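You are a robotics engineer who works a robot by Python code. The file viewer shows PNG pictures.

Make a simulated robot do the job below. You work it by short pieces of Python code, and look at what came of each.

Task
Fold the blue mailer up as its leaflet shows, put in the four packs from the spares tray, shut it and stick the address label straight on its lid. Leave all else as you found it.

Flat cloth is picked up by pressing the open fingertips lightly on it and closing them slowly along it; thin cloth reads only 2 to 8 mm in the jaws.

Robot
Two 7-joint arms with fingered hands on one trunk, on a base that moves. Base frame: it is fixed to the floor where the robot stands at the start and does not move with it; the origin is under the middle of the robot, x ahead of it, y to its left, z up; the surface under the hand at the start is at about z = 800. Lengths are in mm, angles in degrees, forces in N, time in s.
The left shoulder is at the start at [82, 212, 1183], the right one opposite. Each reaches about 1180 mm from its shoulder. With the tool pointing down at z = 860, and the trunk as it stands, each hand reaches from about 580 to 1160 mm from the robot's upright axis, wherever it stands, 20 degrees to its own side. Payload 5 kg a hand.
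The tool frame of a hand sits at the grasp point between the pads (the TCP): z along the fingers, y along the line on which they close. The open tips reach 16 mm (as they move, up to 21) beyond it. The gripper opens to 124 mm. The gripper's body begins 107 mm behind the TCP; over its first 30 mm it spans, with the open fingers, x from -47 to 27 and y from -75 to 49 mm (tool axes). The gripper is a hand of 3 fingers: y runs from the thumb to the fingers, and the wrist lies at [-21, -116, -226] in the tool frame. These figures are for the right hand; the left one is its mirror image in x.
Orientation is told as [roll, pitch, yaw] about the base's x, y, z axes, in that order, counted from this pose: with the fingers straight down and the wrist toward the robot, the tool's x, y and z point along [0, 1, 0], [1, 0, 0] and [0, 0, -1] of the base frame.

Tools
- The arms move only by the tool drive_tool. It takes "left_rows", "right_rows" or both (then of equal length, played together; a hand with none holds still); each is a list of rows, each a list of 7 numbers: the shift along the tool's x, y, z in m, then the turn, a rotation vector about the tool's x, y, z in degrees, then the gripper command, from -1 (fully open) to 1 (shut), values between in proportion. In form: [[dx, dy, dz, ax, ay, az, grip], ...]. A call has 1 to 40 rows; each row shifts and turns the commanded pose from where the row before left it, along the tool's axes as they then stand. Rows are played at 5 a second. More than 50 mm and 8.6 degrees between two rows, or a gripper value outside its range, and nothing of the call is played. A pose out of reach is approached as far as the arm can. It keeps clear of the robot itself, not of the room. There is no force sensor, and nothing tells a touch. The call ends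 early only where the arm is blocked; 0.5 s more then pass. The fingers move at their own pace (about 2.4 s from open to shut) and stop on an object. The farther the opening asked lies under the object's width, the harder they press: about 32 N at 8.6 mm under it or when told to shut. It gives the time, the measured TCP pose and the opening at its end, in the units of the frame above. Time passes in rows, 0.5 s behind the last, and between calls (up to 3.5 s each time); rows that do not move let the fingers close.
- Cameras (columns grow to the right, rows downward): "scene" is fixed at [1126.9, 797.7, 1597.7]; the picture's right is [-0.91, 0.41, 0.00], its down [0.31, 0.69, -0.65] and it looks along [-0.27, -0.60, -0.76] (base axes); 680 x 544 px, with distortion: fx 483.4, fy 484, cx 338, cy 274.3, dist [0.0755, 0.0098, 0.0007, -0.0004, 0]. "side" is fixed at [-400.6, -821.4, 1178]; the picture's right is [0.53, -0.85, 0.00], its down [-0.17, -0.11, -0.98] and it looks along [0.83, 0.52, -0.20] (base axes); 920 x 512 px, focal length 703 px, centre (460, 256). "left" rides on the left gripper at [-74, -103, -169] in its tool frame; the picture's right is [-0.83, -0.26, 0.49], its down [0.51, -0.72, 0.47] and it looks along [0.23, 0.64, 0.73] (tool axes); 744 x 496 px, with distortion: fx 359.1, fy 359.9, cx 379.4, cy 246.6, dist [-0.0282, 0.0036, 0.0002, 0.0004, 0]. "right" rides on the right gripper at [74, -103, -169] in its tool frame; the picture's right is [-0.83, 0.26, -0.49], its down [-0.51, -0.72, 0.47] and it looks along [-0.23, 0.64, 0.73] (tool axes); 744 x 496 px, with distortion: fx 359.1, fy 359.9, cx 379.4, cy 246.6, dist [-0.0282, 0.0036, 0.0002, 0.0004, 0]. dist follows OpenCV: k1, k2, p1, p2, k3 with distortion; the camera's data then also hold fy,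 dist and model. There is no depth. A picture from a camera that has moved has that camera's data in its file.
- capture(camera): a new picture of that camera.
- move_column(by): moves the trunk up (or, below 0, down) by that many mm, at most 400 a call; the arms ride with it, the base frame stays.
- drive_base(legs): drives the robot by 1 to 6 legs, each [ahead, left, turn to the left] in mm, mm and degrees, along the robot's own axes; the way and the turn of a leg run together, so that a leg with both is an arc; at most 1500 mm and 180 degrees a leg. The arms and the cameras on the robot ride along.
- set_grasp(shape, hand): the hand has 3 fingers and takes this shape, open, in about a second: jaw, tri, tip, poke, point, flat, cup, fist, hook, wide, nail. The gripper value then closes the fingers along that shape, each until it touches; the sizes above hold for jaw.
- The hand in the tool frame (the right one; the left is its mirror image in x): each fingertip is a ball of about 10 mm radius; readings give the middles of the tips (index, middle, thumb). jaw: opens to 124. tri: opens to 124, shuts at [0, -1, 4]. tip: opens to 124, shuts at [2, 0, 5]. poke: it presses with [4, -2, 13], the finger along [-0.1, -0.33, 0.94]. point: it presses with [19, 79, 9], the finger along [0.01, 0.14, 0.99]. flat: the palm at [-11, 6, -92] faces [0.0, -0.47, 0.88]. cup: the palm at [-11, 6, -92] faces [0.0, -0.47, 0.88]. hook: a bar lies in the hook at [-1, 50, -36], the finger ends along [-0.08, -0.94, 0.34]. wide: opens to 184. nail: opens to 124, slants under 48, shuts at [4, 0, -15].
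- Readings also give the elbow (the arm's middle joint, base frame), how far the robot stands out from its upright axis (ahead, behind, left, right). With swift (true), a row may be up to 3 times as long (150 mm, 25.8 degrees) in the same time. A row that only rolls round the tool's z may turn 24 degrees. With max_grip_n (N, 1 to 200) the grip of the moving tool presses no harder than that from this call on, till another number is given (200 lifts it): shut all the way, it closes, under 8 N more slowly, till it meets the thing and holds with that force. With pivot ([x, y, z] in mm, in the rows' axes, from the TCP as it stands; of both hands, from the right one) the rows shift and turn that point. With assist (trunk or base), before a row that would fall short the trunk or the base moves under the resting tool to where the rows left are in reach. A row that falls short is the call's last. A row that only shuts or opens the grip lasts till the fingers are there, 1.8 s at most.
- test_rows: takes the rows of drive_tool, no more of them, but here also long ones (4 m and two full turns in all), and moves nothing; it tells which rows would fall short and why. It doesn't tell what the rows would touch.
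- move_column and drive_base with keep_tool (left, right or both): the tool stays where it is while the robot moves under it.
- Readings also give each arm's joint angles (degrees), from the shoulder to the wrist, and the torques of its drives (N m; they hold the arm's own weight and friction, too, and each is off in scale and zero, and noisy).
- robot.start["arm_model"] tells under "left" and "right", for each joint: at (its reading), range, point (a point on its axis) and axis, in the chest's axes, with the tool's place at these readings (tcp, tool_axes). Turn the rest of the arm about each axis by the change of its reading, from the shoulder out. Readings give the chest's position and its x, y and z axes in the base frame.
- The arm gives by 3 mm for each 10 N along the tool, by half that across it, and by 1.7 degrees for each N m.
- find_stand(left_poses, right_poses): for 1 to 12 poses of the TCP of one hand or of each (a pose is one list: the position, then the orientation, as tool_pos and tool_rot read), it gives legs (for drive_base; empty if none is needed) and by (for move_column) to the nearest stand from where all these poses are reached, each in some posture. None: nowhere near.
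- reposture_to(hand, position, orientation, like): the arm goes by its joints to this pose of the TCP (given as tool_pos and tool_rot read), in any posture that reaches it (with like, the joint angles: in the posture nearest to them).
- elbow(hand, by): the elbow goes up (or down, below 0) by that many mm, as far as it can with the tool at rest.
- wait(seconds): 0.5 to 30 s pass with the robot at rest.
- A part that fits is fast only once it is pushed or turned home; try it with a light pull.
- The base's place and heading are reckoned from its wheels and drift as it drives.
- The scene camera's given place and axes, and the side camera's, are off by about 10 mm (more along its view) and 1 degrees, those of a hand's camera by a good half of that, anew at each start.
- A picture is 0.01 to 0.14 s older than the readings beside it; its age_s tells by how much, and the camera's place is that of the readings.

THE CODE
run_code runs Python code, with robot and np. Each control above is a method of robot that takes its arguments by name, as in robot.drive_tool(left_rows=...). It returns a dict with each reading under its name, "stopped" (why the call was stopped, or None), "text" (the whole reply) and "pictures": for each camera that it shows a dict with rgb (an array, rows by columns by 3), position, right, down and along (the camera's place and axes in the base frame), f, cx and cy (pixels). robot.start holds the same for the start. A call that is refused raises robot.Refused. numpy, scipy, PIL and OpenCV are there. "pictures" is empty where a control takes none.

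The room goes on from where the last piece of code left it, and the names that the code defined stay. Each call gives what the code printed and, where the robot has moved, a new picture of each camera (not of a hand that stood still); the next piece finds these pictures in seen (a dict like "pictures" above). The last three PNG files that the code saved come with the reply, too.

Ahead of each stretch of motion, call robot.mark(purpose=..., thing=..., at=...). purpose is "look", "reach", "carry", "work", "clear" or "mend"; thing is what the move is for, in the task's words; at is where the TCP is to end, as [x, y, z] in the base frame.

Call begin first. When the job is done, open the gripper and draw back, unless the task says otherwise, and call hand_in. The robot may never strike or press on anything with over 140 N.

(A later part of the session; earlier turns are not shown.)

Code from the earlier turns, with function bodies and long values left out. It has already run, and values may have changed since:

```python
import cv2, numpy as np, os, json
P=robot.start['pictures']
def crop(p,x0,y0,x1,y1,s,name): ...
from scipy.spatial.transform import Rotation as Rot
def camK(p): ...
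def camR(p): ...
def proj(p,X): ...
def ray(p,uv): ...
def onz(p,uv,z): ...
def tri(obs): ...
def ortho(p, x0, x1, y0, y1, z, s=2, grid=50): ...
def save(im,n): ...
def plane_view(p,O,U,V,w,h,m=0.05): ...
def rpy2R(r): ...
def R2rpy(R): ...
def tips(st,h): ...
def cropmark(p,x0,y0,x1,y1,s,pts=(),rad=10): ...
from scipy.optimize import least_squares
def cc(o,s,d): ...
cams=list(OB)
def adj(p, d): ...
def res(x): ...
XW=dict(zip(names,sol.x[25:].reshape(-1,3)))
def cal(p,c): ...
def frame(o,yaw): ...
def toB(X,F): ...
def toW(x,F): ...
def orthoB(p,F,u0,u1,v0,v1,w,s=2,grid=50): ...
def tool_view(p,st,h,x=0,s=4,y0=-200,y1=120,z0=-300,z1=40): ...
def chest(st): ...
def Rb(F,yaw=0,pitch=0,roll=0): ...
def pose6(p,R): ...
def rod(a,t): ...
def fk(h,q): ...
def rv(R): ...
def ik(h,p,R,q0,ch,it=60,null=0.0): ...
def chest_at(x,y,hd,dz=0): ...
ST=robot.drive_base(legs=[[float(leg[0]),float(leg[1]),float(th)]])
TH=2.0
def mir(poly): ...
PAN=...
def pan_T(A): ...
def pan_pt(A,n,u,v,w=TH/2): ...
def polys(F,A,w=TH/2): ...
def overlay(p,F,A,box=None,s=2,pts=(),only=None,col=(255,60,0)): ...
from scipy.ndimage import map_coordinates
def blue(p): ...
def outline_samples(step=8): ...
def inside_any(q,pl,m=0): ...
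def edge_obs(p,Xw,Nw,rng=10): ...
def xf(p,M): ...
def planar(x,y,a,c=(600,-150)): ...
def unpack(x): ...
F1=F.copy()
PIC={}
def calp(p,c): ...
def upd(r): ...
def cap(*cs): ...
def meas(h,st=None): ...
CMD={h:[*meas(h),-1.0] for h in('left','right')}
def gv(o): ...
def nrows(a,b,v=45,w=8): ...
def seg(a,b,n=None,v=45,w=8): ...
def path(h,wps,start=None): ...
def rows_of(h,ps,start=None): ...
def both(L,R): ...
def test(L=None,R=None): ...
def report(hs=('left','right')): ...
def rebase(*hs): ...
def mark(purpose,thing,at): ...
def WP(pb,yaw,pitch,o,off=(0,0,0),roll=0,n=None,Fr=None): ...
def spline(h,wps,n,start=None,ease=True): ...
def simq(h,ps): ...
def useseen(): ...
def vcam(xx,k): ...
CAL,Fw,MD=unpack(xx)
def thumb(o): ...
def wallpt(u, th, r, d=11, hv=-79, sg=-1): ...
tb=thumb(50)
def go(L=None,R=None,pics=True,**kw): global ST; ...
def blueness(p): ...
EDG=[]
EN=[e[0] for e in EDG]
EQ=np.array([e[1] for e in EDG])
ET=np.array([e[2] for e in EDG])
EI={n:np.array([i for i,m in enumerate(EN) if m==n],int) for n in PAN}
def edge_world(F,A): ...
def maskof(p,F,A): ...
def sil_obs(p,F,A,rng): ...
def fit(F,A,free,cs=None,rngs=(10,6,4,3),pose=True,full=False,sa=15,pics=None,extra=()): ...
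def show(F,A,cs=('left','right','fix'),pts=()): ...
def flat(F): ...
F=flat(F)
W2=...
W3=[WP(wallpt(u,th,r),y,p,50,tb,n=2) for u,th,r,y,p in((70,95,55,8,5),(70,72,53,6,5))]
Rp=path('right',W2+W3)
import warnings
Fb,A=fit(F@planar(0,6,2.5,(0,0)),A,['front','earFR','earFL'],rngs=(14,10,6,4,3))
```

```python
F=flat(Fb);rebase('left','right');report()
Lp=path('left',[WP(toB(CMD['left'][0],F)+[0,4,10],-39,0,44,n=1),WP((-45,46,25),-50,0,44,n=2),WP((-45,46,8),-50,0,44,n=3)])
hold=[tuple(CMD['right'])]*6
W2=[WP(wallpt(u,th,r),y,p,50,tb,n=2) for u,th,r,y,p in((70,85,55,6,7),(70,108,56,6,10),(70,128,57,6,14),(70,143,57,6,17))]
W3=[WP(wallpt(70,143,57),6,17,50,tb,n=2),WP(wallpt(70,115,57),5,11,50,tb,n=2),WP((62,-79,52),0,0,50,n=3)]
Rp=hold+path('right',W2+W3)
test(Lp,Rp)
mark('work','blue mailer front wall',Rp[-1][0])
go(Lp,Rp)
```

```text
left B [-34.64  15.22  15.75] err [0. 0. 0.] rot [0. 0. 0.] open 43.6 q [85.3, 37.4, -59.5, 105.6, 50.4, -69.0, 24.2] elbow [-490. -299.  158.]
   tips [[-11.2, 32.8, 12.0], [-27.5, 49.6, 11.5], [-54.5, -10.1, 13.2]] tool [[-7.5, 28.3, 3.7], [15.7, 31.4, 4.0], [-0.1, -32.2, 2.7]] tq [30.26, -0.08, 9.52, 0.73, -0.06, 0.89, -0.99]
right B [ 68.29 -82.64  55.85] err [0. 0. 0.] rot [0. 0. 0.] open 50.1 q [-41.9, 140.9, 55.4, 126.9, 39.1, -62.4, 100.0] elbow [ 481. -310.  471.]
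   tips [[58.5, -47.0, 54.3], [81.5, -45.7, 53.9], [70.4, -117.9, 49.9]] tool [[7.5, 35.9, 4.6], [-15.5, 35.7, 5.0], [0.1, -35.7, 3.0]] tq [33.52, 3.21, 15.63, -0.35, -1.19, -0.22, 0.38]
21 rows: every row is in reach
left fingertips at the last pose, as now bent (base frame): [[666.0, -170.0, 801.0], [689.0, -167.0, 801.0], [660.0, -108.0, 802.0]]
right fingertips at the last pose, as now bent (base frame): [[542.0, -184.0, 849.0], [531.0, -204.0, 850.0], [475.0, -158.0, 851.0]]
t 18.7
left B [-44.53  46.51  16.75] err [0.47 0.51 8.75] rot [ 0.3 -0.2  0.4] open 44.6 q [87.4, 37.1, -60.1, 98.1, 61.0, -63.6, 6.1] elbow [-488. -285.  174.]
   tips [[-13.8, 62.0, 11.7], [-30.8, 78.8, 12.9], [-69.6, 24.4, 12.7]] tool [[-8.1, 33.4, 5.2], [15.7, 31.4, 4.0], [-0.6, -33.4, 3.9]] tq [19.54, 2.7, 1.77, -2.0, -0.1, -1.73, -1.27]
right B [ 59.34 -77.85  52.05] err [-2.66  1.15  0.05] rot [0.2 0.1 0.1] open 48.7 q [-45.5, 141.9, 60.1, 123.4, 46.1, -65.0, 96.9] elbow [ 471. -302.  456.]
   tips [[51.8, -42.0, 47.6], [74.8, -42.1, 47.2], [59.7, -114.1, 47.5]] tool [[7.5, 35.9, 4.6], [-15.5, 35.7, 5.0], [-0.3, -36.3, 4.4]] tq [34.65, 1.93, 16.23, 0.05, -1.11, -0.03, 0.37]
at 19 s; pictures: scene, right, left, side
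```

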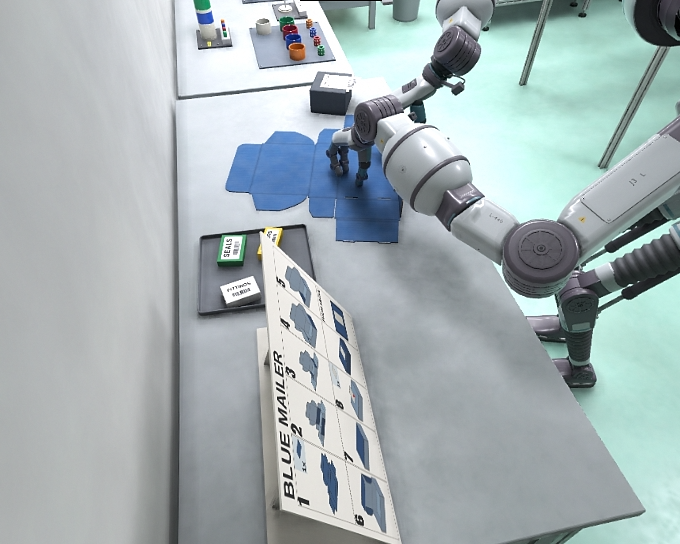

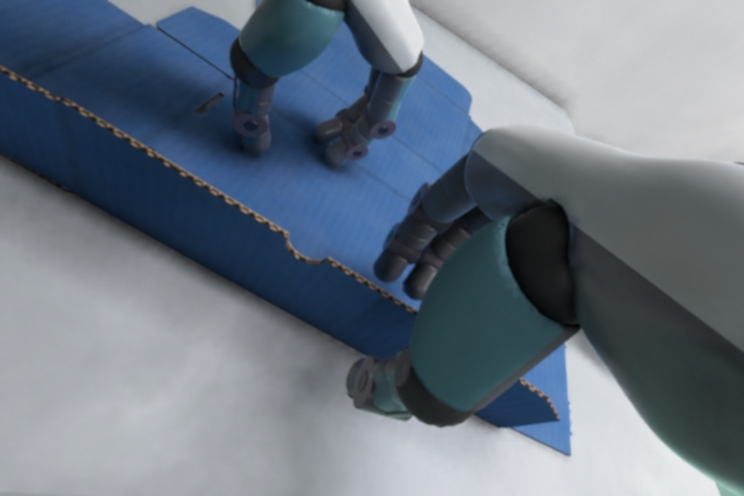

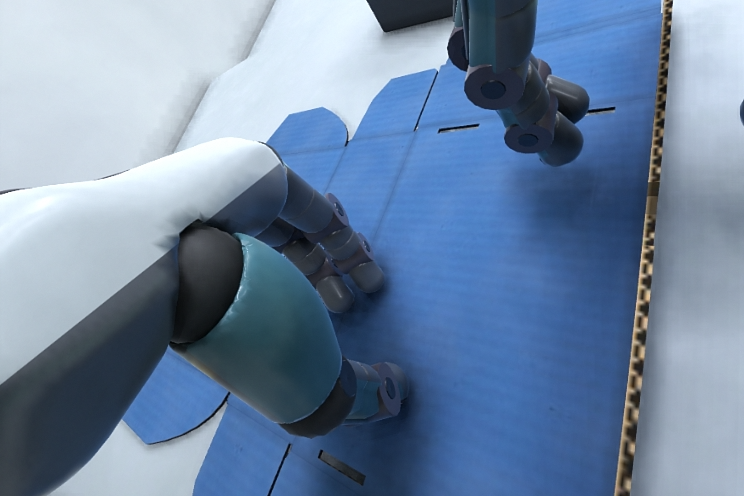

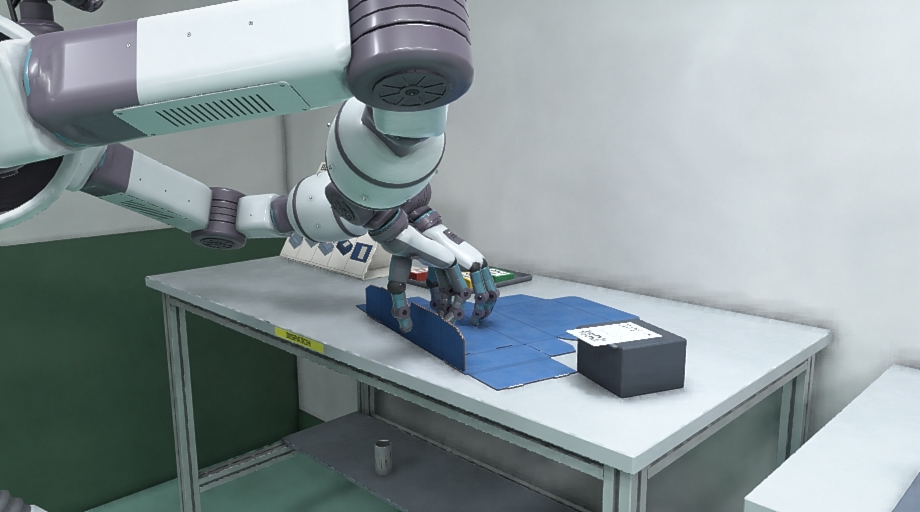

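```python
useseen()
A={'front':90}
Fb,A=fit(F,A,['front','earFR','earFL'])
show(Fb,A)
```

```text
fit shift [-0.32  1.89  0.    0.13 -0.   -0.21] {'front': (np.float64(89.5), 70), 'earFR': (np.float64(-0.9), 12), 'earFL': (np.float64(-0.6), 27)} n [129, 207, 99, 42] mad 0.46
at 19 s; pictures: a.png, b.png, c.png
```

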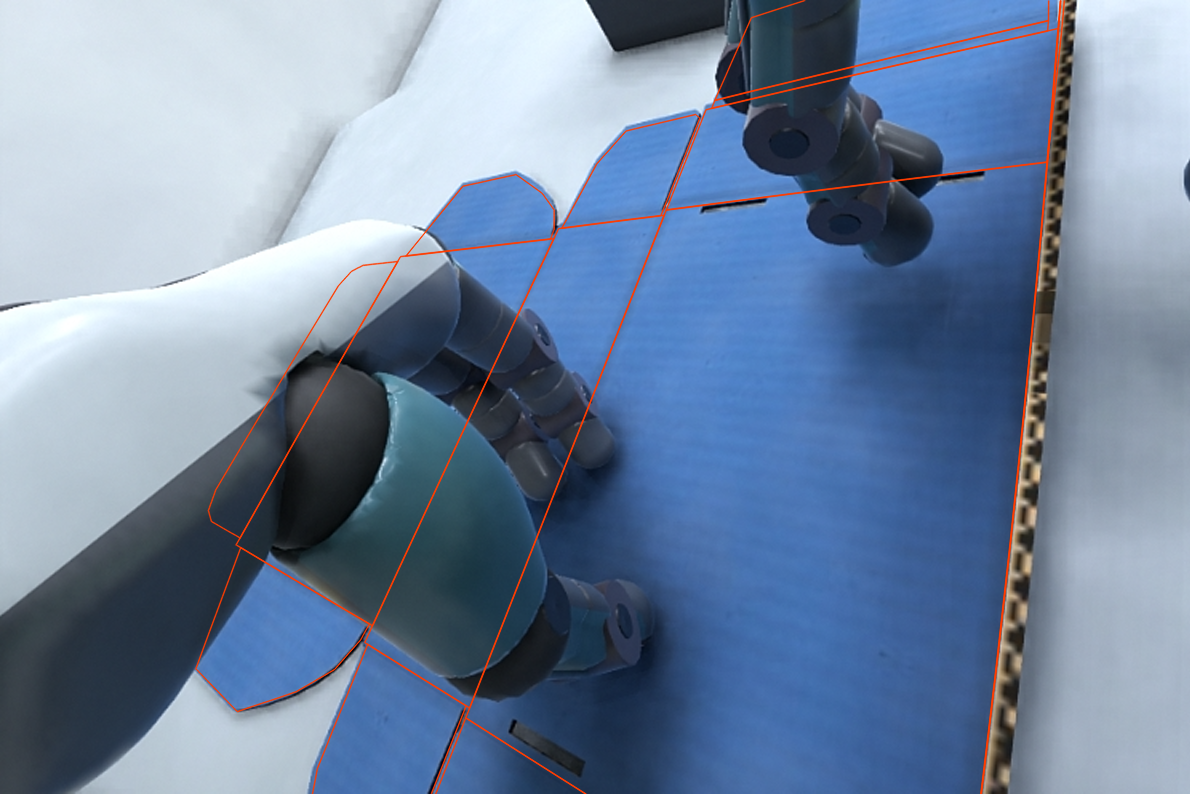

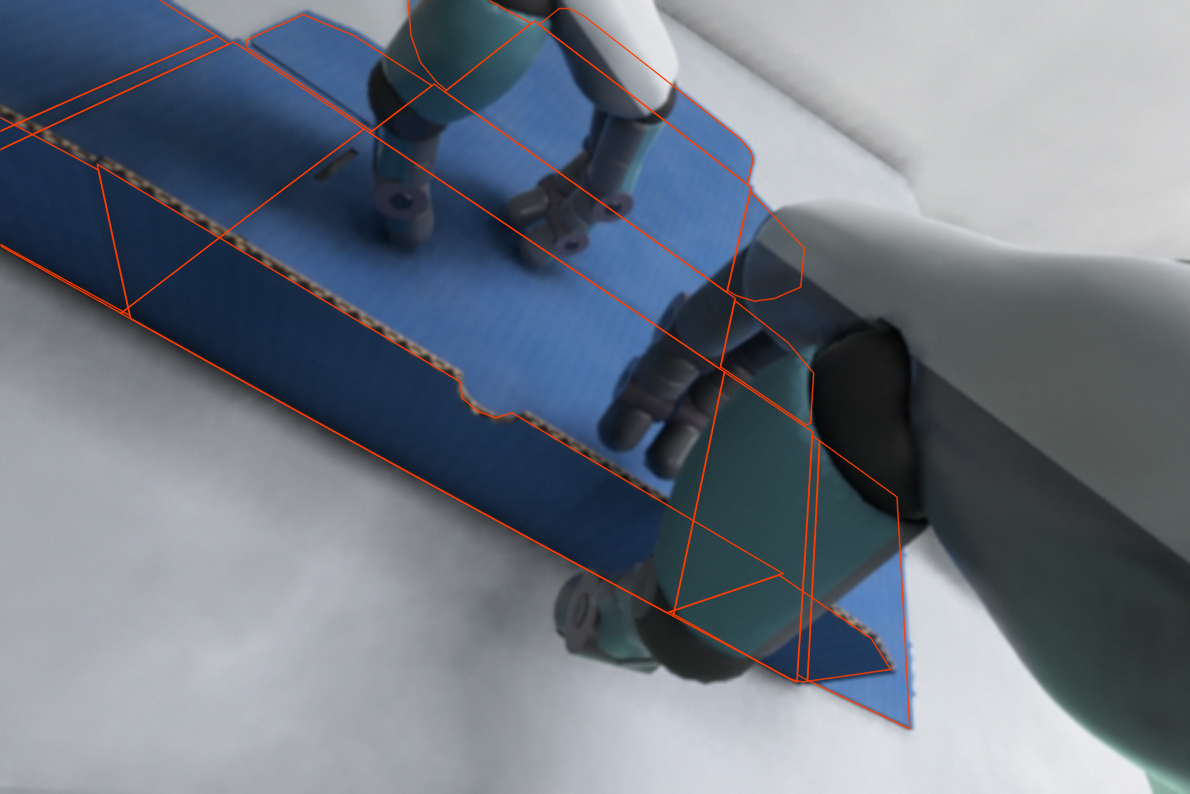

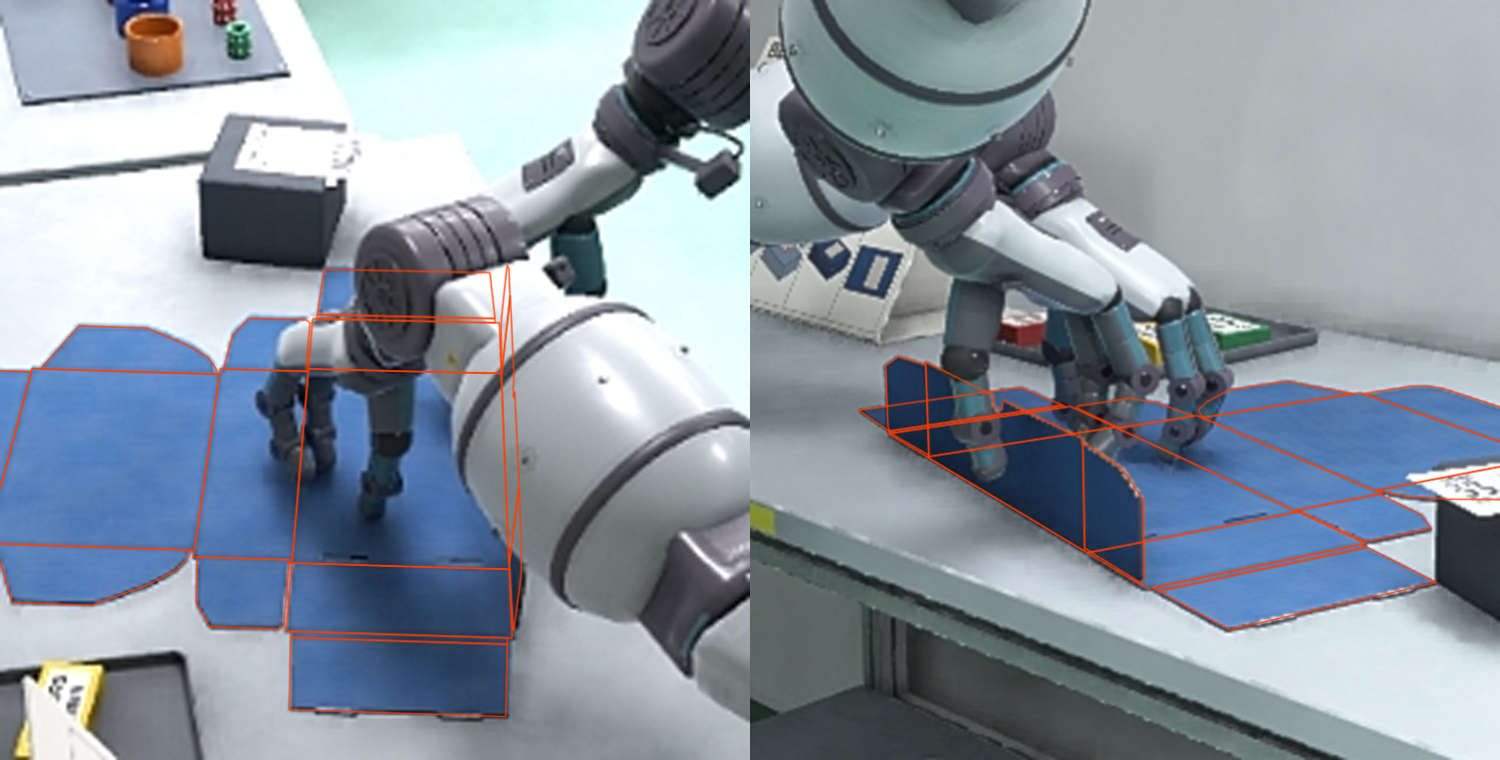

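```python
F=flat(Fb);A={'front':89}
rebase('right')
CMD['left'][0],CMD['left'][1]=meas('left')
FT=np.array([0,131,-24.])
Lp=spline('left',[WP((-60,48,70),-54,0,44),WP((-200,70,120),-75,5,90),WP((-250,105,130),-95,10,124,FT)],12)
Rp=path('right',[WP((60,-80,52),0,0,0,n=8)])
test(Lp,Rp);simq('left',Lp)
mark('reach','blue mailer back wall',Lp[-1][0])
go(Lp,Rp,max_grip_n=15)
ST=robot.set_grasp(shape='flat',hand='left');CMD['left'][2]=-1.0;report()
```

```text
12 rows: every row is in reach
left fingertips at the last pose, as now bent (base frame): [[860.0, 94.0, 872.0], [882.0, 83.0, 874.0], [903.0, 145.0, 863.0]]
right fingertips at the last pose, as now bent (base frame): [[541.0, -184.0, 849.0], [530.0, -204.0, 849.0], [475.0, -157.0, 850.0]]
left [ 96.  43. -48.  53. 108. -95. -85.] 0 20 [-531. -291.  248.]
t 22.3
left B [-376.55  118.96   71.05] err [ -2.18   3.08 -12.56] rot [-0.4  0.2  0.1] open 123.0 q [95.1, 42.6, -47.2, 52.1, 107.1, -95.3, -85.7] elbow [-527. -288.  239.]
   tips [[-308.9, 105.1, 78.3], [-304.8, 129.2, 78.2], [-447.5, 124.4, 56.8]] tool [[-8.0, 68.8, 4.6], [16.3, 70.8, 4.9], [-0.6, -72.5, 1.9]] tq [41.54, 5.88, 10.81, 3.11, 1.9, 0.28, -0.86]
right B [ 61.7  -81.76  51.15] err [ 1.7  -1.76 -0.85] rot [ 0.1 -0.2 -0.1] open 0.7 q [-45.3, 141.8, 60.0, 123.9, 46.3, -65.5, 97.3] elbow [ 473. -303.  457.]
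   tips [[52.8, -74.8, 46.0], [76.8, -74.6, 46.9], [61.9, -93.8, 48.0]] tool [[8.9, 6.9, 5.1], [-15.1, 7.2, 4.3], [-0.2, -12.0, 3.1]] tq [35.43, 2.0, 16.24, 0.2, -1.0, -0.04, 0.32]
left B [-376.46  119.01   70.95] err [ -2.09   3.13 -12.66] rot [-0.4  0.1  0.1] open 0.0 q [95.1, 42.6, -47.2, 52.2, 107.1, -95.3, -85.6] elbow [-527. -288.  239.]
   tips [[-267.2, 94.4, 118.0], [-253.5, 124.2, 113.7], [-328.0, 55.5, 137.3]] tool [[-15.4, 117.4, -27.2], [15.5, 127.6, -21.2], [-59.6, 64.3, -55.7]] tq [41.85, 5.62, 10.51, 3.16, 2.34, 0.13, -0.88]
right B [ 61.7  -81.76  51.05] err [ 1.7  -1.76 -0.95] rot [-0.  -0.2 -0.1] open 0.8 q [-45.3, 141.8, 60.0, 123.9, 46.3, -65.5, 97.2] elbow [ 473. -303.  457.]
   tips [[52.8, -74.9, 45.9], [76.8, -74.6, 46.8], [61.9, -93.8, 48.0]] tool [[8.9, 6.9, 5.1], [-15.1, 7.2, 4.3], [-0.2, -12.0, 3.1]] tq [34.96, 2.49, 16.21, 0.0, -1.08, -0.02, 0.31]
at 23 s; pictures: scene, right, left, side
```

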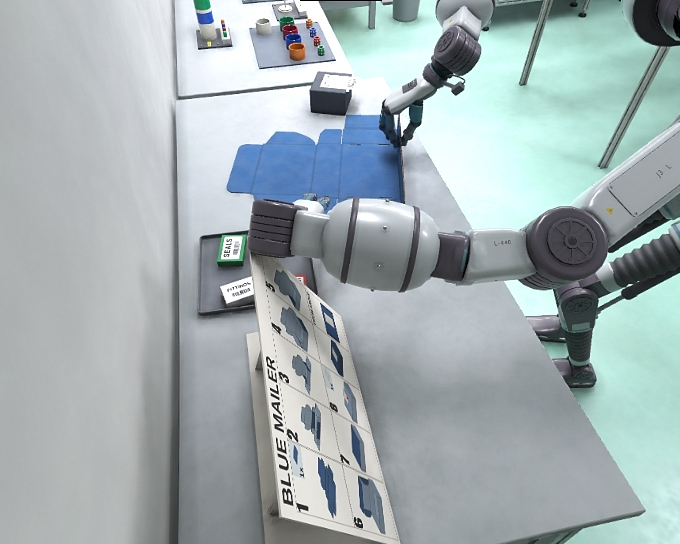

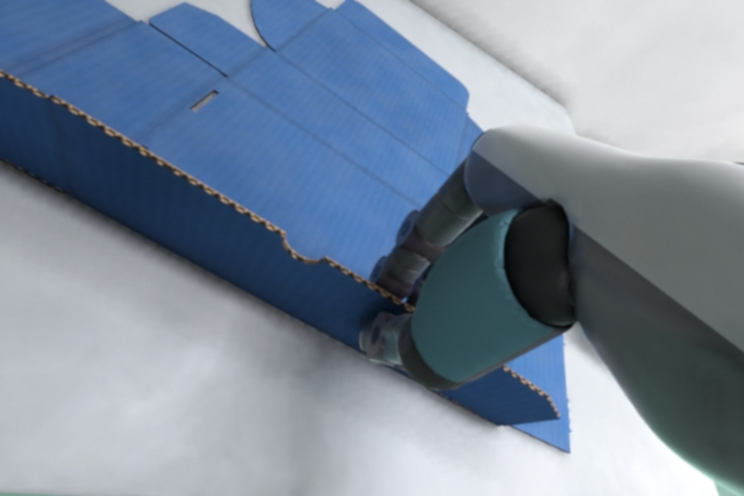

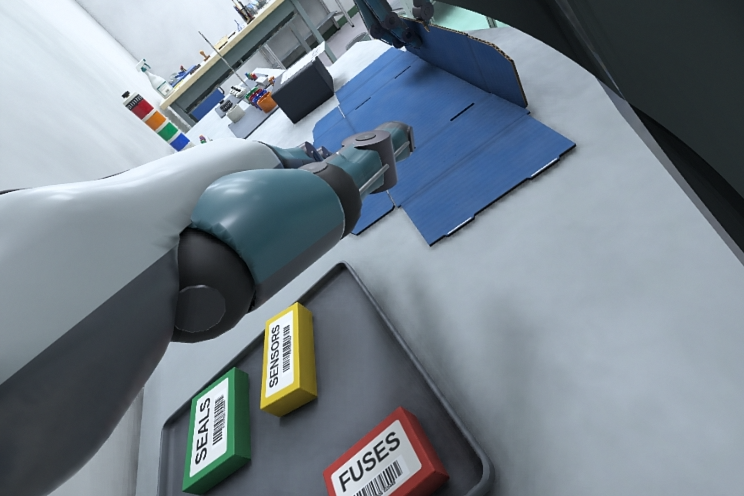

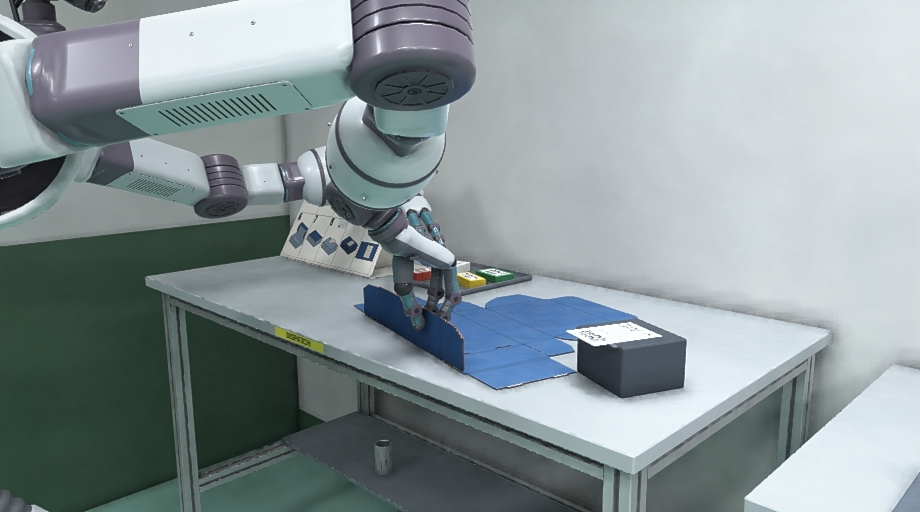

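```python
useseen();rebase('left','right')
a=cv2.resize(P['scene']['rgb'][180:544,190:420],None,fx=3,fy=3,interpolation=cv2.INTER_CUBIC)
b=cv2.resize(PIC['scene']['rgb'][180:544,190:420],None,fx=3,fy=3,interpolation=cv2.INTER_CUBIC)
save(np.hstack([a,b]),'a.png')
a=cv2.resize(P['side']['rgb'][140:300,270:450],None,fx=4,fy=4,interpolation=cv2.INTER_CUBIC)
b=cv2.resize(PIC['side']['rgb'][140:300,270:450],None,fx=4,fy=4,interpolation=cv2.INTER_CUBIC)
save(np.hstack([a,b]),'b.png')
p,R=meas('left');print('wrist',toB(p+R@[21,-116,-226],F))
for n in('TL','TR','BR'): print(n,toB(toW(XW[n],MD),F))
```

```text
wrist [-527.09  154.51  273.5 ]
TL [-931.59   91.91  260.65]
TR [-522.43  177.02  262.1 ]
BR [-488.46   29.06    1.12]
at 23 s; pictures: a.png, b.png
```

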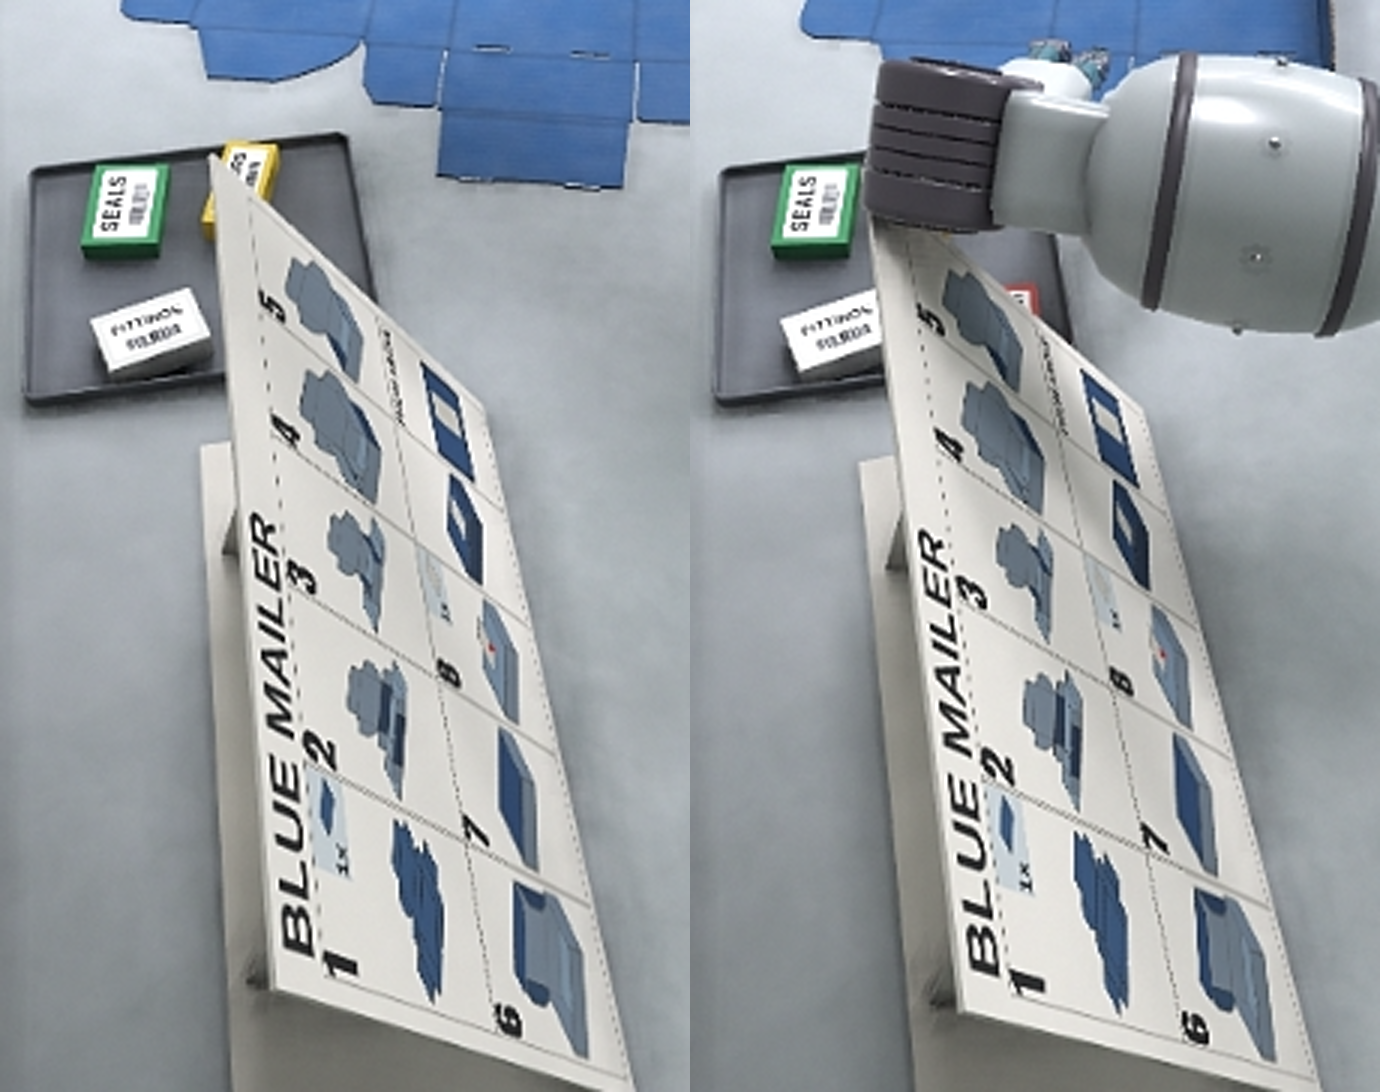

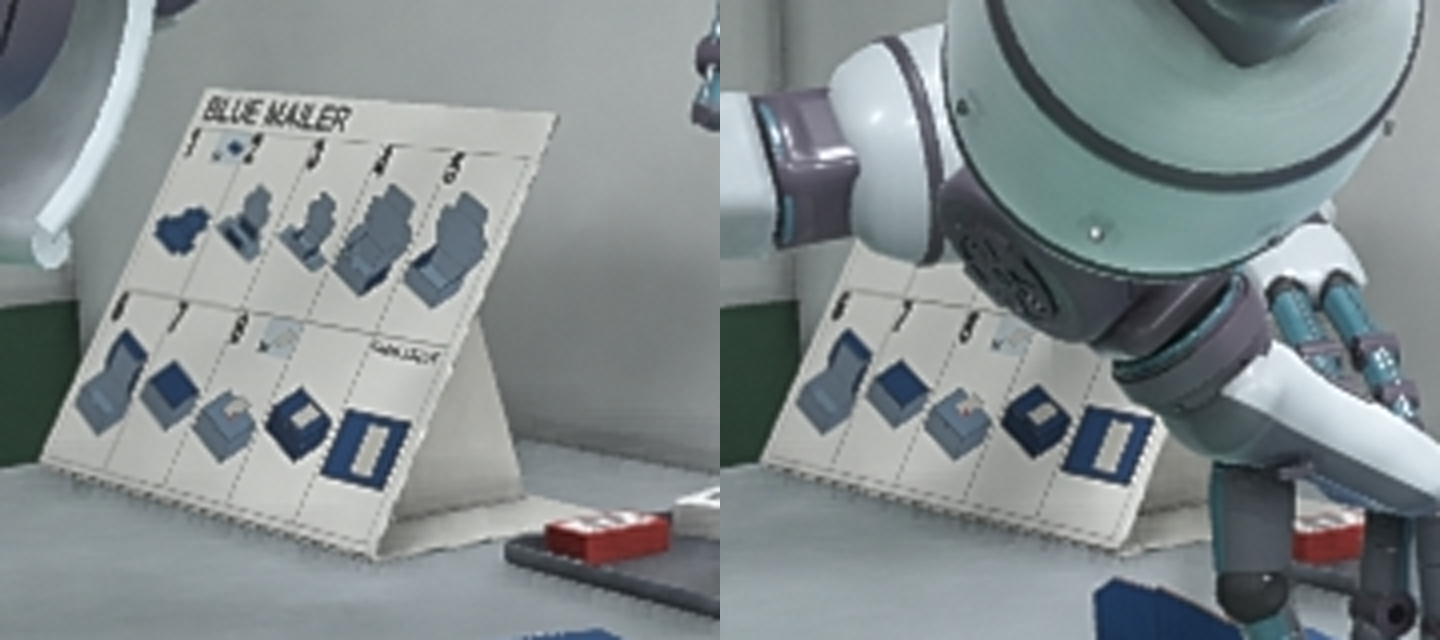

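```python
sc=PIC['scene']
def S3(u,v): return ((u+.5)/3-.5+190,(v+.5)/3-.5+180)
old=np.array([onz(sc,S3(272,990),1062),onz(sc,S3(200,447),804),onz(sc,S3(490,410),803)])
new=np.array([onz(sc,S3(268,1013),1062),onz(sc,S3(168,461),804),onz(sc,S3(458,413),803)])
print(old,new-old)
ML=planar(*least_squares(lambda x:(toW(old,planar(*x,c=old.mean(0)[:2]))-new)[:,:2].ravel(),[0,0,0]).x,c=old.mean(0)[:2])
print('turn',np.degrees(np.arctan2(ML[1,0],ML[0,0])))
LT={n:toW(toW(XW[n],MD),ML) for n in('TL','TR','BR')};LT['BL']=LT['BR']+LT['TL']-LT['TR'];LT['KR']=new[1];LT['KL']=new[1]+LT['TL']-LT['TR']
cen=np.mean([toW(XW[n],MD) for n in('TL','TR','BR')],0);print({n:toB(v,F) for n,v in LT.items()})
print('shift of middle',toW(old.mean(0)*[1,1,0]+[50,150,0],ML)-(old.mean(0)*[1,1,0]+[50,150,0]))
def grid4(a,b,c,d,st=12):
    n=int(max(np.linalg.norm(b-a),np.linalg.norm(c-d))/st)+2;m=int(max(np.linalg.norm(d-a),np.linalg.norm(c-b))/st)+2
    s,t=np.meshgrid(np.linspace(0,1,n),np.linspace(0,1,m));s=s.ravel()[:,None];t=t.ravel()[:,None]
    return a*(1-s)*(1-t)+b*s*(1-t)+c*s*t+d*(1-s)*t
def boxcloud(top,z0,st=10):
    top=[np.array(t,float) for t in top];bot=[np.r_[t[:2],z0] for t in top]
    return np.vstack([grid4(*top,st)]+[grid4(top[i],top[(i+1)%4],bot[(i+1)%4],bot[i],st) for i in range(4)])
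ZT=801.3
OBS={}
OBS['leaflet']=np.vstack([grid4(LT['TL'],LT['TR'],LT['BR'],LT['BL']),grid4(LT['TL'],LT['TR'],LT['KR'],LT['KL'])])
R0p=xf(adj(P['right'],CAL['right']),MD)
dsp=[onz(R0p,((u+.5)/3-.5,(v+.5)/3-.5),876) for u,v in((668,820),(970,717),(1142,1015),(850,1207))]
print('dispenser',toB(np.array(dsp),F))
OBS['disp']=boxcloud(dsp,ZT)
lab=[toW(XW[n],MD) for n in('Lfl','Lfr','Lbr','Lbl')];OBS['label']=grid4(*lab,8)
tr=[onz(sc,S3(*q),812) for q in((32,168),(345,132),(378,365),(24,400))];print('tray',toB(np.array(tr),F))
OBS['tray']=boxcloud(tr,ZT,14)
pk=[toW(XW[n],MD) for n in('Gfl','Gfr','Gbr','Yfl','Yfr','Ybr')]
OBS['packs']=np.vstack([boxcloud([pk[0],pk[1],pk[2],pk[0]+pk[2]-pk[1]],ZT),boxcloud([pk[3],pk[4],pk[5],pk[3]+pk[5]-pk[4]],ZT)])
def pan_cloud(F,A,st=7):
    Ts=pan_T(A);out={}
    for n,(par,hp,ax,poly) in PAN.items():
        if (n,st) not in _PC:
            v=np.array(poly,np.float32);g=[(u,w) for u in np.arange(v[:,0].min(),v[:,0].max(),st) for w in np.arange(v[:,1].min(),v[:,1].max(),st) if cv2.pointPolygonTest(v,(float(u),float(w)),False)>0]
            for a,b in zip(v,np.roll(v,-1,0)): g+=list(np.linspace(a,b,int(np.linalg.norm(b-a)/4)+2))
            g=np.array(g);_PC[n,st]=np.c_[g,np.full(len(g),TH/2),np.ones(len(g))]
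        out[n]=(_PC[n,st]@(F@Ts[n]).T)[:,:3]
    return out
_PC={}
SHAPE={'left':'flat','right':'jaw'}
def hand_caps(h,g,shape=None):
    # capsules (name,a,b,r) in the tool frame; written for the right hand
    shape=shape or SHAPE[h];o=62*(1-g);c=[]
    if shape=='flat':
        c+=[('idx',(9,40,-95),(15.4,117.4,-27),11),('mid',(-16,42,-100),(-15.5,127.6,-21.2),11),('thb',(12,-30,-112),(40,12,-88),17),('thb',(40,12,-88),(59.6,64.3,-55.7),11)]
    else:
        f=lambda a,b,c_:np.array([np.interp(o,[0,46,124],[x,y,z]) for x,y,z in zip(a,b,c_)])
        pip=f((38,-40),(55,-42),(77,-47));dip=f((24,-10),(45,-11),(79,-14));tp=np.array([9.5+o/2,4.5])
        for nm,x in(('idx',8.5),('mid',-16)):
            c+=[(nm,(x,42,-100),(x,*pip),12),(nm,(x,*pip),(x,*dip),11),(nm,(x,*dip),(x,*tp),9.5)]
        mcp=f((-45,-62),(-51,-63),(-52,-65));ip=f((-27,-17),(-45,-21),(-63,-26));tt=np.array([-11.3-o/2,4])
        c+=[('thb',(10,-32,-112),(5,*mcp),17),('thb',(3,*mcp),(1,*ip),12),('thb',(1,*ip),(0,*tt),10)]
    c+=[('palm',(4,-65,-143),(6,30,-107),21),('palm',(-22,-65,-143),(-16,30,-107),21),('flange',(-21,-72,-167),(-21,-90,-190),40),('cam',(74,-103,-169),(80,-114,-183),22),('cam',(74,-103,-175),(0,-83,-182),8),('wrist',(-21,-116,-226),(-21,-116,-226.1),70)]
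    m=np.array([1 if h=='right' else -1,1,1.])
    return [(n,np.array(a)*m,np.array(b)*m,r) for n,a,b,r in c]
def dseg(Pn,a,b):
    d=b-a;t=np.clip((Pn-a)@d/(d@d),0,1);return np.linalg.norm(Pn-a-t[:,None]*d,axis=1).min()
def world_caps(h,pose,q=None,shape=None):
    p,R,g=pose;c=[(n,p+R@a,p+R@b,r) for n,a,b,r in hand_caps(h,g,shape)]
    if q is not None:
        cp_,cR_=chest(ST);pts=cp_+fk(h,q)[2]@cR_.T;w,e=pts[5],pts[3];d=(e-w)/np.linalg.norm(e-w)
        c+=[('fore',w+d*140,w+d*190,78),('fore',w+d*190,e,62)]
    return c
def edge_side(X): return (toB(X,F1)[...,1]-(-144.5+0.328*(toB(X,F1)[...,0]-116)))*0.95
def check(L=None,R=None,state=None,lim=25,skip=(),shape={}):
    L,R,n=both(L,R);res={};qs={h:np.array(ST[h+'_joint angles']) for h in('left','right')};ch=chest(ST);worst={}
    def put(k,d,i):
        if d<lim and (k not in res or d<res[k][0]): res[k]=(d,i)
    for i in range(n):
        caps={}
        for h,ps in(('left',L),('right',R)):
            po=ps[i] if ps else tuple(CMD[h])
            if ps:
                qs[h],e,m,el=ik(h,po[0],po[1],qs[h],ch)
                if h not in worst or m<worst[h][0]: worst[h]=(round(m),i,np.round(qs[h]))
            caps[h]=world_caps(h,po,qs[h],shape.get(h))
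        ob=dict(OBS)
        if state is not None: ob.update(pan_cloud(*(state(i) if callable(state) else state)))
        for h in caps:
            for nm,a,b,r in caps[h]:
                for on,cl in ob.items():
                    if on in skip: continue
                    d=dseg(cl,a,b)-r
                    put((h,nm,on),d+(lim-8 if on in PAN else 0),i)
                for x in(a,b):
                    if edge_side(x)>-r: put((h,nm,'table'),x[2]-r-ZT+(lim-8 if nm in('idx','mid','thb') else 0),i)
        for n1,a,b,r in caps['left']:
            Pn=np.linspace(a,b,8)
            for n2,a2,b2,r2 in caps['right']: put(('L-R',n1,n2),dseg(Pn,a2,b2)-r-r2,i)
    for k,(d,i) in sorted(res.items(),key=lambda t:t[1][1]):
        off=lim-8 if (k[2] in PAN or (k[2]=='table' and k[1] in('idx','mid','thb'))) else 0
        print('  near',k,round(d-off,1),'row',i)
    print('  joints',worst,{h:np.round(q) for h,q in qs.items()})
check([tuple(CMD['left'])],None,(F,A))
```

```text
[[1122.48  626.06 1062.  ]
 [1047.41  212.02  804.  ]
 [ 858.29  266.84  803.  ]] [[ 3.65  6.11  0.  ]
 [22.68  1.63  0.  ]
 [20.88 -7.04  0.  ]]
turn 2.704764862597835
{'TL': array([-938.06,   92.62,  260.65]), 'TR': array([-533.36,  196.94,  262.1 ]), 'BR': array([-492.45,   50.75,    1.12]), 'BL': array([-897.15,  -53.57,   -0.33]), 'KR': array([-545.67,  235.06,    2.05]), 'KL': array([-950.36,  130.74,    0.61])}
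shift of middle [8.6  2.43 0.  ]
dispenser [[272.19  73.83  74.05]
 [286.59 178.6   74.05]
 [400.53 161.92  74.05]
 [386.44  54.34  74.05]]
tray [[-282.42  387.83   10.05]
 [-229.65  148.05   10.05]
 [-465.15  101.86   10.05]
 [-505.81  339.     10.05]]
  near ('left', 'flange', 'leaflet') 4.1 row 0
  near ('left', 'wrist', 'leaflet') -27.1 row 0
  near ('right', 'idx', 'front') -1.3 row 0
  near ('right', 'mid', 'front') -1.8 row 0
  near ('right', 'thb', 'front') 3.5 row 0
  joints {'left': (20, 0, array([ 95.,  43., -47.,  52., 107., -95., -86.]))} {'left': array([ 95.,  43., -47.,  52., 107., -95., -86.]), 'right': array([-45., 142.,  60., 124.,  46., -66.,  97.])}
at 23 s; pictures: none, as the robot has not moved
```

```python
def Rdy(Fr,d,y):
    d=np.array(d,float);d/=np.linalg.norm(d);y=np.array(y,float);y-=d*(y@d);y/=np.linalg.norm(y)
    return Fr[:3,:3]@np.array([np.cross(y,d),y,d]).T
def WD(pb,d,y,o,off=(0,0,0),n=None,Fr=None):
    Fr=F if Fr is None else Fr
    R=Rdy(Fr,d,y);p=toW(pb,Fr)-R@np.array(off,float)
    return (p,R,gv(o)) if n is None else (p,R,gv(o),n)
def Tr(u=0,v=0,w=0):
    M=np.eye(4);M[:3,3]=[u,v,w];return M
def RotAt(p,ax,deg):
    M=np.eye(4);M[:3,:3]=rod(np.array(ax,float),np.radians(deg));M[:3,3]=p-M[:3,:3]@np.array(p,float);return M
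def carry(pose,Fa,Fb_):
    M=Fb_@np.linalg.inv(Fa);return (M[:3,:3]@pose[0]+M[:3,3],M[:3,:3]@pose[1],pose[2])
F2=F@Tr(v=-45)
def rolled(t,s=None): return F@Tr(v=-45*(t if s is None else s))@RotAt((196,0,0),(0,1,0),16*t)
Rgrip=tuple(CMD['right'])
ts=np.arange(1,9)/8;ts=0.5*ts+0.5*(3*ts**2-2*ts**3)
Rp=[carry(Rgrip,F,rolled(t)) for t in ts]
tl=thumb(50)*[-1,1,1]
d0=(0.84,-0.27,-0.47)
L0=(CMD['left'][0],CMD['left'][1],-1.0)
Lp=spline('left',[WP((-325,95,85),-92,12,110),WD((-235,150,95),(0.7,-0.15,-0.7),(0.3,0.7,0.4),70,thumb(70)*[-1,1,1],Fr=F2),WD((-215,160,52),d0,(0,1,0.05),50,tl,Fr=F2)],12,start=L0)
Lp2=path('left',[WD((-160,150,30),d0,(0,1,0),50,tl,2,F2),WD((-107,142,22),d0,(0,1,0),50,tl,3,F2)],Lp[-1])
check(Lp+Lp2,Rp,lambda i:(rolled(ts[min(i,7)]),A),shape={'left':'jaw'})
def backR(th): 
    a=np.radians(min(th*0.9,72));dv=np.interp(th,[0,60,100,143],[-0.27,-0.27,-0.2,-0.05]);dw=np.interp(th,[0,60,143],[-0.47,-0.42,-0.47])
    return (np.sqrt(1-dv*dv-dw*dw),dv,dw),(0,np.cos(a),np.sin(a))
ths=[30,45,60,75,90,105,120,133,143]
Lp3=[WD(wallpt(-104,th,60,11,79,1),*backR(th-15),50,tl,None,F2) for th in ths]
print('fold');check(Lp3,[WP((60,0,300),0,0,50)],lambda i:(F2,{'front':89,'back':ths[i]}),shape={'left':'jaw'})
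```

```text
near ('left', 'wrist', 'leaflet') -4.0 row 0
  near ('right', 'idx', 'front') -1.3 row 1
  near ('right', 'thb', 'front') 3.5 row 3
  near ('right', 'mid', 'front') -1.8 row 4
  near ('left', 'mid', 'packs') 20.0 row 15
  near ('left', 'palm', 'packs') 16.2 row 17
  near ('left', 'mid', 'table') -10.7 row 20
  joints {'left': (23, 0, array([ 92.,  45., -46.,  60., 109., -92., -80.])), 'right': (6, 0, array([-45., 141.,  60., 125.,  46., -65.,  98.]))} {'left': array([ 81.,  40., -53.,  73., 110., -45.,  17.]), 'right': array([-46., 128.,  62., 132.,  44., -54., 100.])}
fold
  near ('left', 'idx', 'wingL') -2.5 row 0
  near ('left', 'mid', 'table') 2.8 row 0
  near ('left', 'thb', 'earBL') -11.0 row 0
  near ('left', 'thb', 'back') -5.7 row 0
  near ('left', 'thb', 'lid') 3.0 row 0
  near ('left', 'palm', 'wingL') -18.6 row 0
  near ('left', 'thb', 'wingL') 2.7 row 1
  near ('left', 'wrist', 'tray') 9.8 row 3
  near ('right', 'idx', 'tuck') -8.0 row 4
  near ('right', 'mid', 'tuck') -8.7 row 4
  near ('right', 'thb', 'tuck') 1.7 row 5
  near ('left', 'fore', 'table') -19.4 row 8
  near ('left', 'wrist', 'table') 9.8 row 8
  joints {'left': (30, 4, array([ 70.,  27., -26.,  67., 134., -76., -63.])), 'right': (3, 0, array([-27., 144.,  68., 110.,  78., -67.,  74.]))} {'left': array([ 59.,  31., -22.,  83., 132., -65., -64.]), 'right': array([-27., 144.,  68., 110.,  78., -67.,  74.])}
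at 23 s; pictures: none, as the robot has not moved
```

```python
def backR(th):
    dv=np.interp(th,[0,60,100,143],[-0.25,-0.27,-0.2,-0.1]);dw=np.interp(th,[0,40,70,100,143],[-0.45,-0.42,-0.45,-0.56,-0.66])
    d=np.array([np.sqrt(1-dv*dv-dw*dw),dv,dw]);hy=np.cross([0,0,1.],d);hy/=np.linalg.norm(hy);up=np.cross(d,hy)
    a=np.radians(np.interp(th,[0,30,60,90,110,143],[6,12,38,62,72,78]))
    return d,hy*np.cos(a)+up*np.sin(a)
Lp=spline('left',[WP((-325,92,88),-92,12,110),WD((-235,145,95),(0.7,-0.15,-0.7),(0.3,0.7,0.4),70,thumb(70)*[-1,1,1],Fr=F2),WD((-215,168,58),*backR(0),50,tl,Fr=F2)],12,start=L0)
Lp2=path('left',[WD((-160,156,34),*backR(0),50,tl,2,F2),WD((-107,142,24),*backR(0),50,tl,3,F2)],Lp[-1])
ths=[30,45,60,75,90,105,120,133,143]
Lp3=[WD(wallpt(-105,th,60,11,79,1),*backR(th),50,tl,None,F2) for th in ths]
n1=len(Lp+Lp2)
check(Lp+Lp2+Lp3,Rp,lambda i:(rolled(ts[min(i,7)]),A) if i<n1 else (F2,{'front':89,'back':ths[i-n1]}),shape={'left':'jaw'},skip=('front','tuck','lid','wingR'));print(n1)
test(Lp+Lp2+path('left',Lp3,Lp2[-1]),Rp)
```

```text
near ('left', 'wrist', 'leaflet') -3.7 row 13
  near ('left', 'mid', 'table') 7.0 row 18
  near ('left', 'idx', 'wingL') -8.5 row 19
  near ('left', 'palm', 'wingL') -18.9 row 19
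  near ('left', 'thb', 'earBL') -10.8 row 19
  near ('left', 'thb', 'back') -4.3 row 19
  near ('left', 'thb', 'wingL') 4.5 row 20
  near ('left', 'wrist', 'tray') 12.5 row 20
  near ('left', 'wrist', 'table') 16.0 row 20
  near ('left', 'fore', 'table') 5.5 row 27
  joints {'left': (23, 0, array([ 92.,  45., -46.,  60., 109., -92., -80.])), 'right': (6, 0, array([-45., 141.,  60., 125.,  46., -65.,  98.]))} {'left': array([ 65.,  35., -29.,  86., 124., -68., -66.]), 'right': array([-46., 128.,  62., 132.,  44., -54., 100.])}
19
32 rows: every row is in reach
left fingertips at the last pose, as now bent (base frame): [[614.0, -135.0, 983.0], [636.0, -160.0, 982.0], [600.0, -62.0, 970.0]]
right fingertips at the last pose, as now bent (base frame): [[468.0, -164.0, 887.0], [457.0, -186.0, 881.0], [447.0, -164.0, 886.0]]
at 23 s; pictures: scene, side
```

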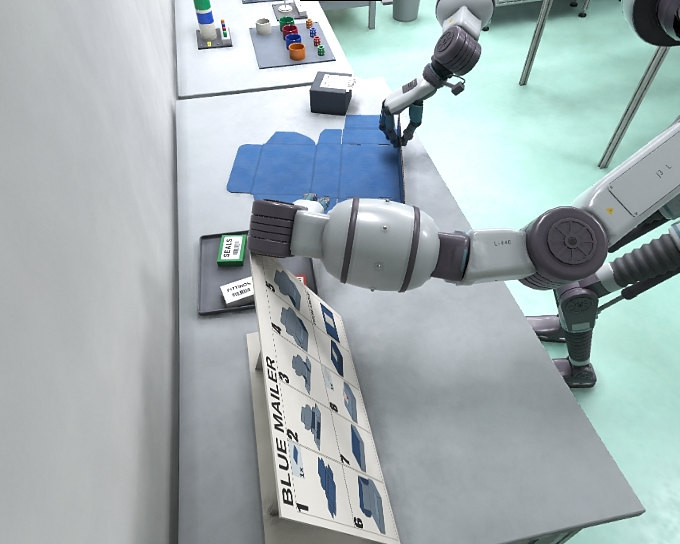

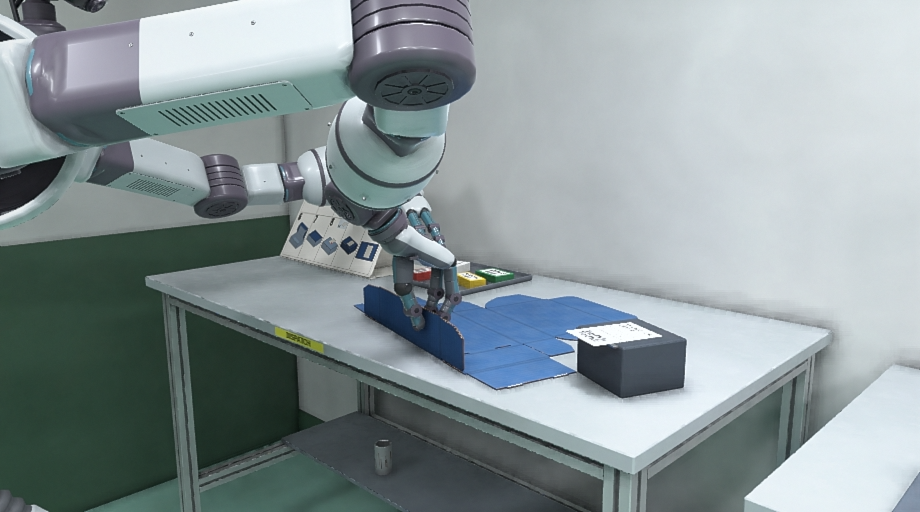

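```python
Lp=spline('left',[WP((-322,90,90),-92,10,110),WD((-222,140,100),(0.62,-0.12,-0.78),(0.4,0.6,0.4),70,thumb(70)*[-1,1,1],Fr=F2),WD((-190,162,50),(0.80,-0.22,-0.56),(0.3,0.95,0.1),50,tl,Fr=F2)],12,start=L0)
Lp2=path('left',[WD((-150,154,32),*backR(0),50,tl,2,F2),WD((-107,142,24),*backR(0),50,tl,3,F2)],Lp[-1])
check(Lp+Lp2,Rp,lambda i:(rolled(ts[min(i,7)]),A),shape={'left':'jaw'},skip=('front',),lim=40)
mark('work','blue mailer back wall',Lp[-1][0])
ST=robot.set_grasp(shape='jaw',hand='left');SHAPE['left']='jaw';CMD['left'][2]=-1.0
go(Lp,Rp)
```

```text
near ('left', 'flange', 'leaflet') 36.0 row 0
  near ('left', 'wrist', 'leaflet') 0.6 row 0
  near ('left', 'mid', 'wingL') 3.2 row 10
  near ('left', 'idx', 'wingL') -7.2 row 11
  near ('left', 'palm', 'packs') 31.9 row 15
  near ('left', 'wrist', 'tray') 30.0 row 17
  near ('left', 'flange', 'tray') 34.1 row 18
  near ('left', 'wrist', 'table') 31.7 row 18
  near ('left', 'fore', 'table') 28.2 row 18
  near ('left', 'palm', 'tray') 36.0 row 18
  near ('left', 'mid', 'table') 7.0 row 18
  near ('left', 'palm', 'wingL') 4.6 row 18
  near ('left', 'flange', 'table') 39.3 row 18
  joints {'left': (23, 0, array([ 93.,  45., -46.,  60., 108., -92., -80.])), 'right': (6, 0, array([-45., 141.,  60., 125.,  46., -65.,  98.]))} {'left': array([ 76.,  36., -45.,  71., 117., -47.,  -3.]), 'right': array([-46., 128.,  62., 132.,  44., -54., 100.])}
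t 27.4
left B [-180.48  149.21   53.25] err [ 1.61 -3.11 -1.86] rot [ 0.1  0.  -0.5] open 44.1 q [80.3, 41.7, -45.5, 69.6, 115.5, -51.6, -3.3] elbow [-525. -331.  155.]
   tips [[-164.5, 172.7, 59.5], [-174.6, 182.0, 41.3], [-187.3, 122.4, 49.3]] tool [[-7.3, 27.9, 4.0], [15.1, 31.7, 4.0], [-0.1, -27.8, 2.8]] tq [38.34, 8.93, 13.35, 4.33, 1.75, 1.12, -0.99]
right B [  80.04 -125.12   87.05] err [-0.93  1.64  0.96] rot [ 0.  -0.1 -0. ] open 0.2 q [-45.3, 127.7, 62.1, 132.1, 44.2, -54.3, 99.8] elbow [ 555. -385.  438.]
   tips [[70.1, -118.2, 84.6], [94.3, -116.6, 78.9], [79.6, -135.9, 84.0]] tool [[8.9, 6.9, 5.1], [-15.9, 8.5, 4.0], [-0.4, -10.8, 3.1]] tq [30.35, 3.98, 16.21, 0.83, -0.85, 0.73, 0.39]
at 27 s; pictures: scene, right, left, side
```

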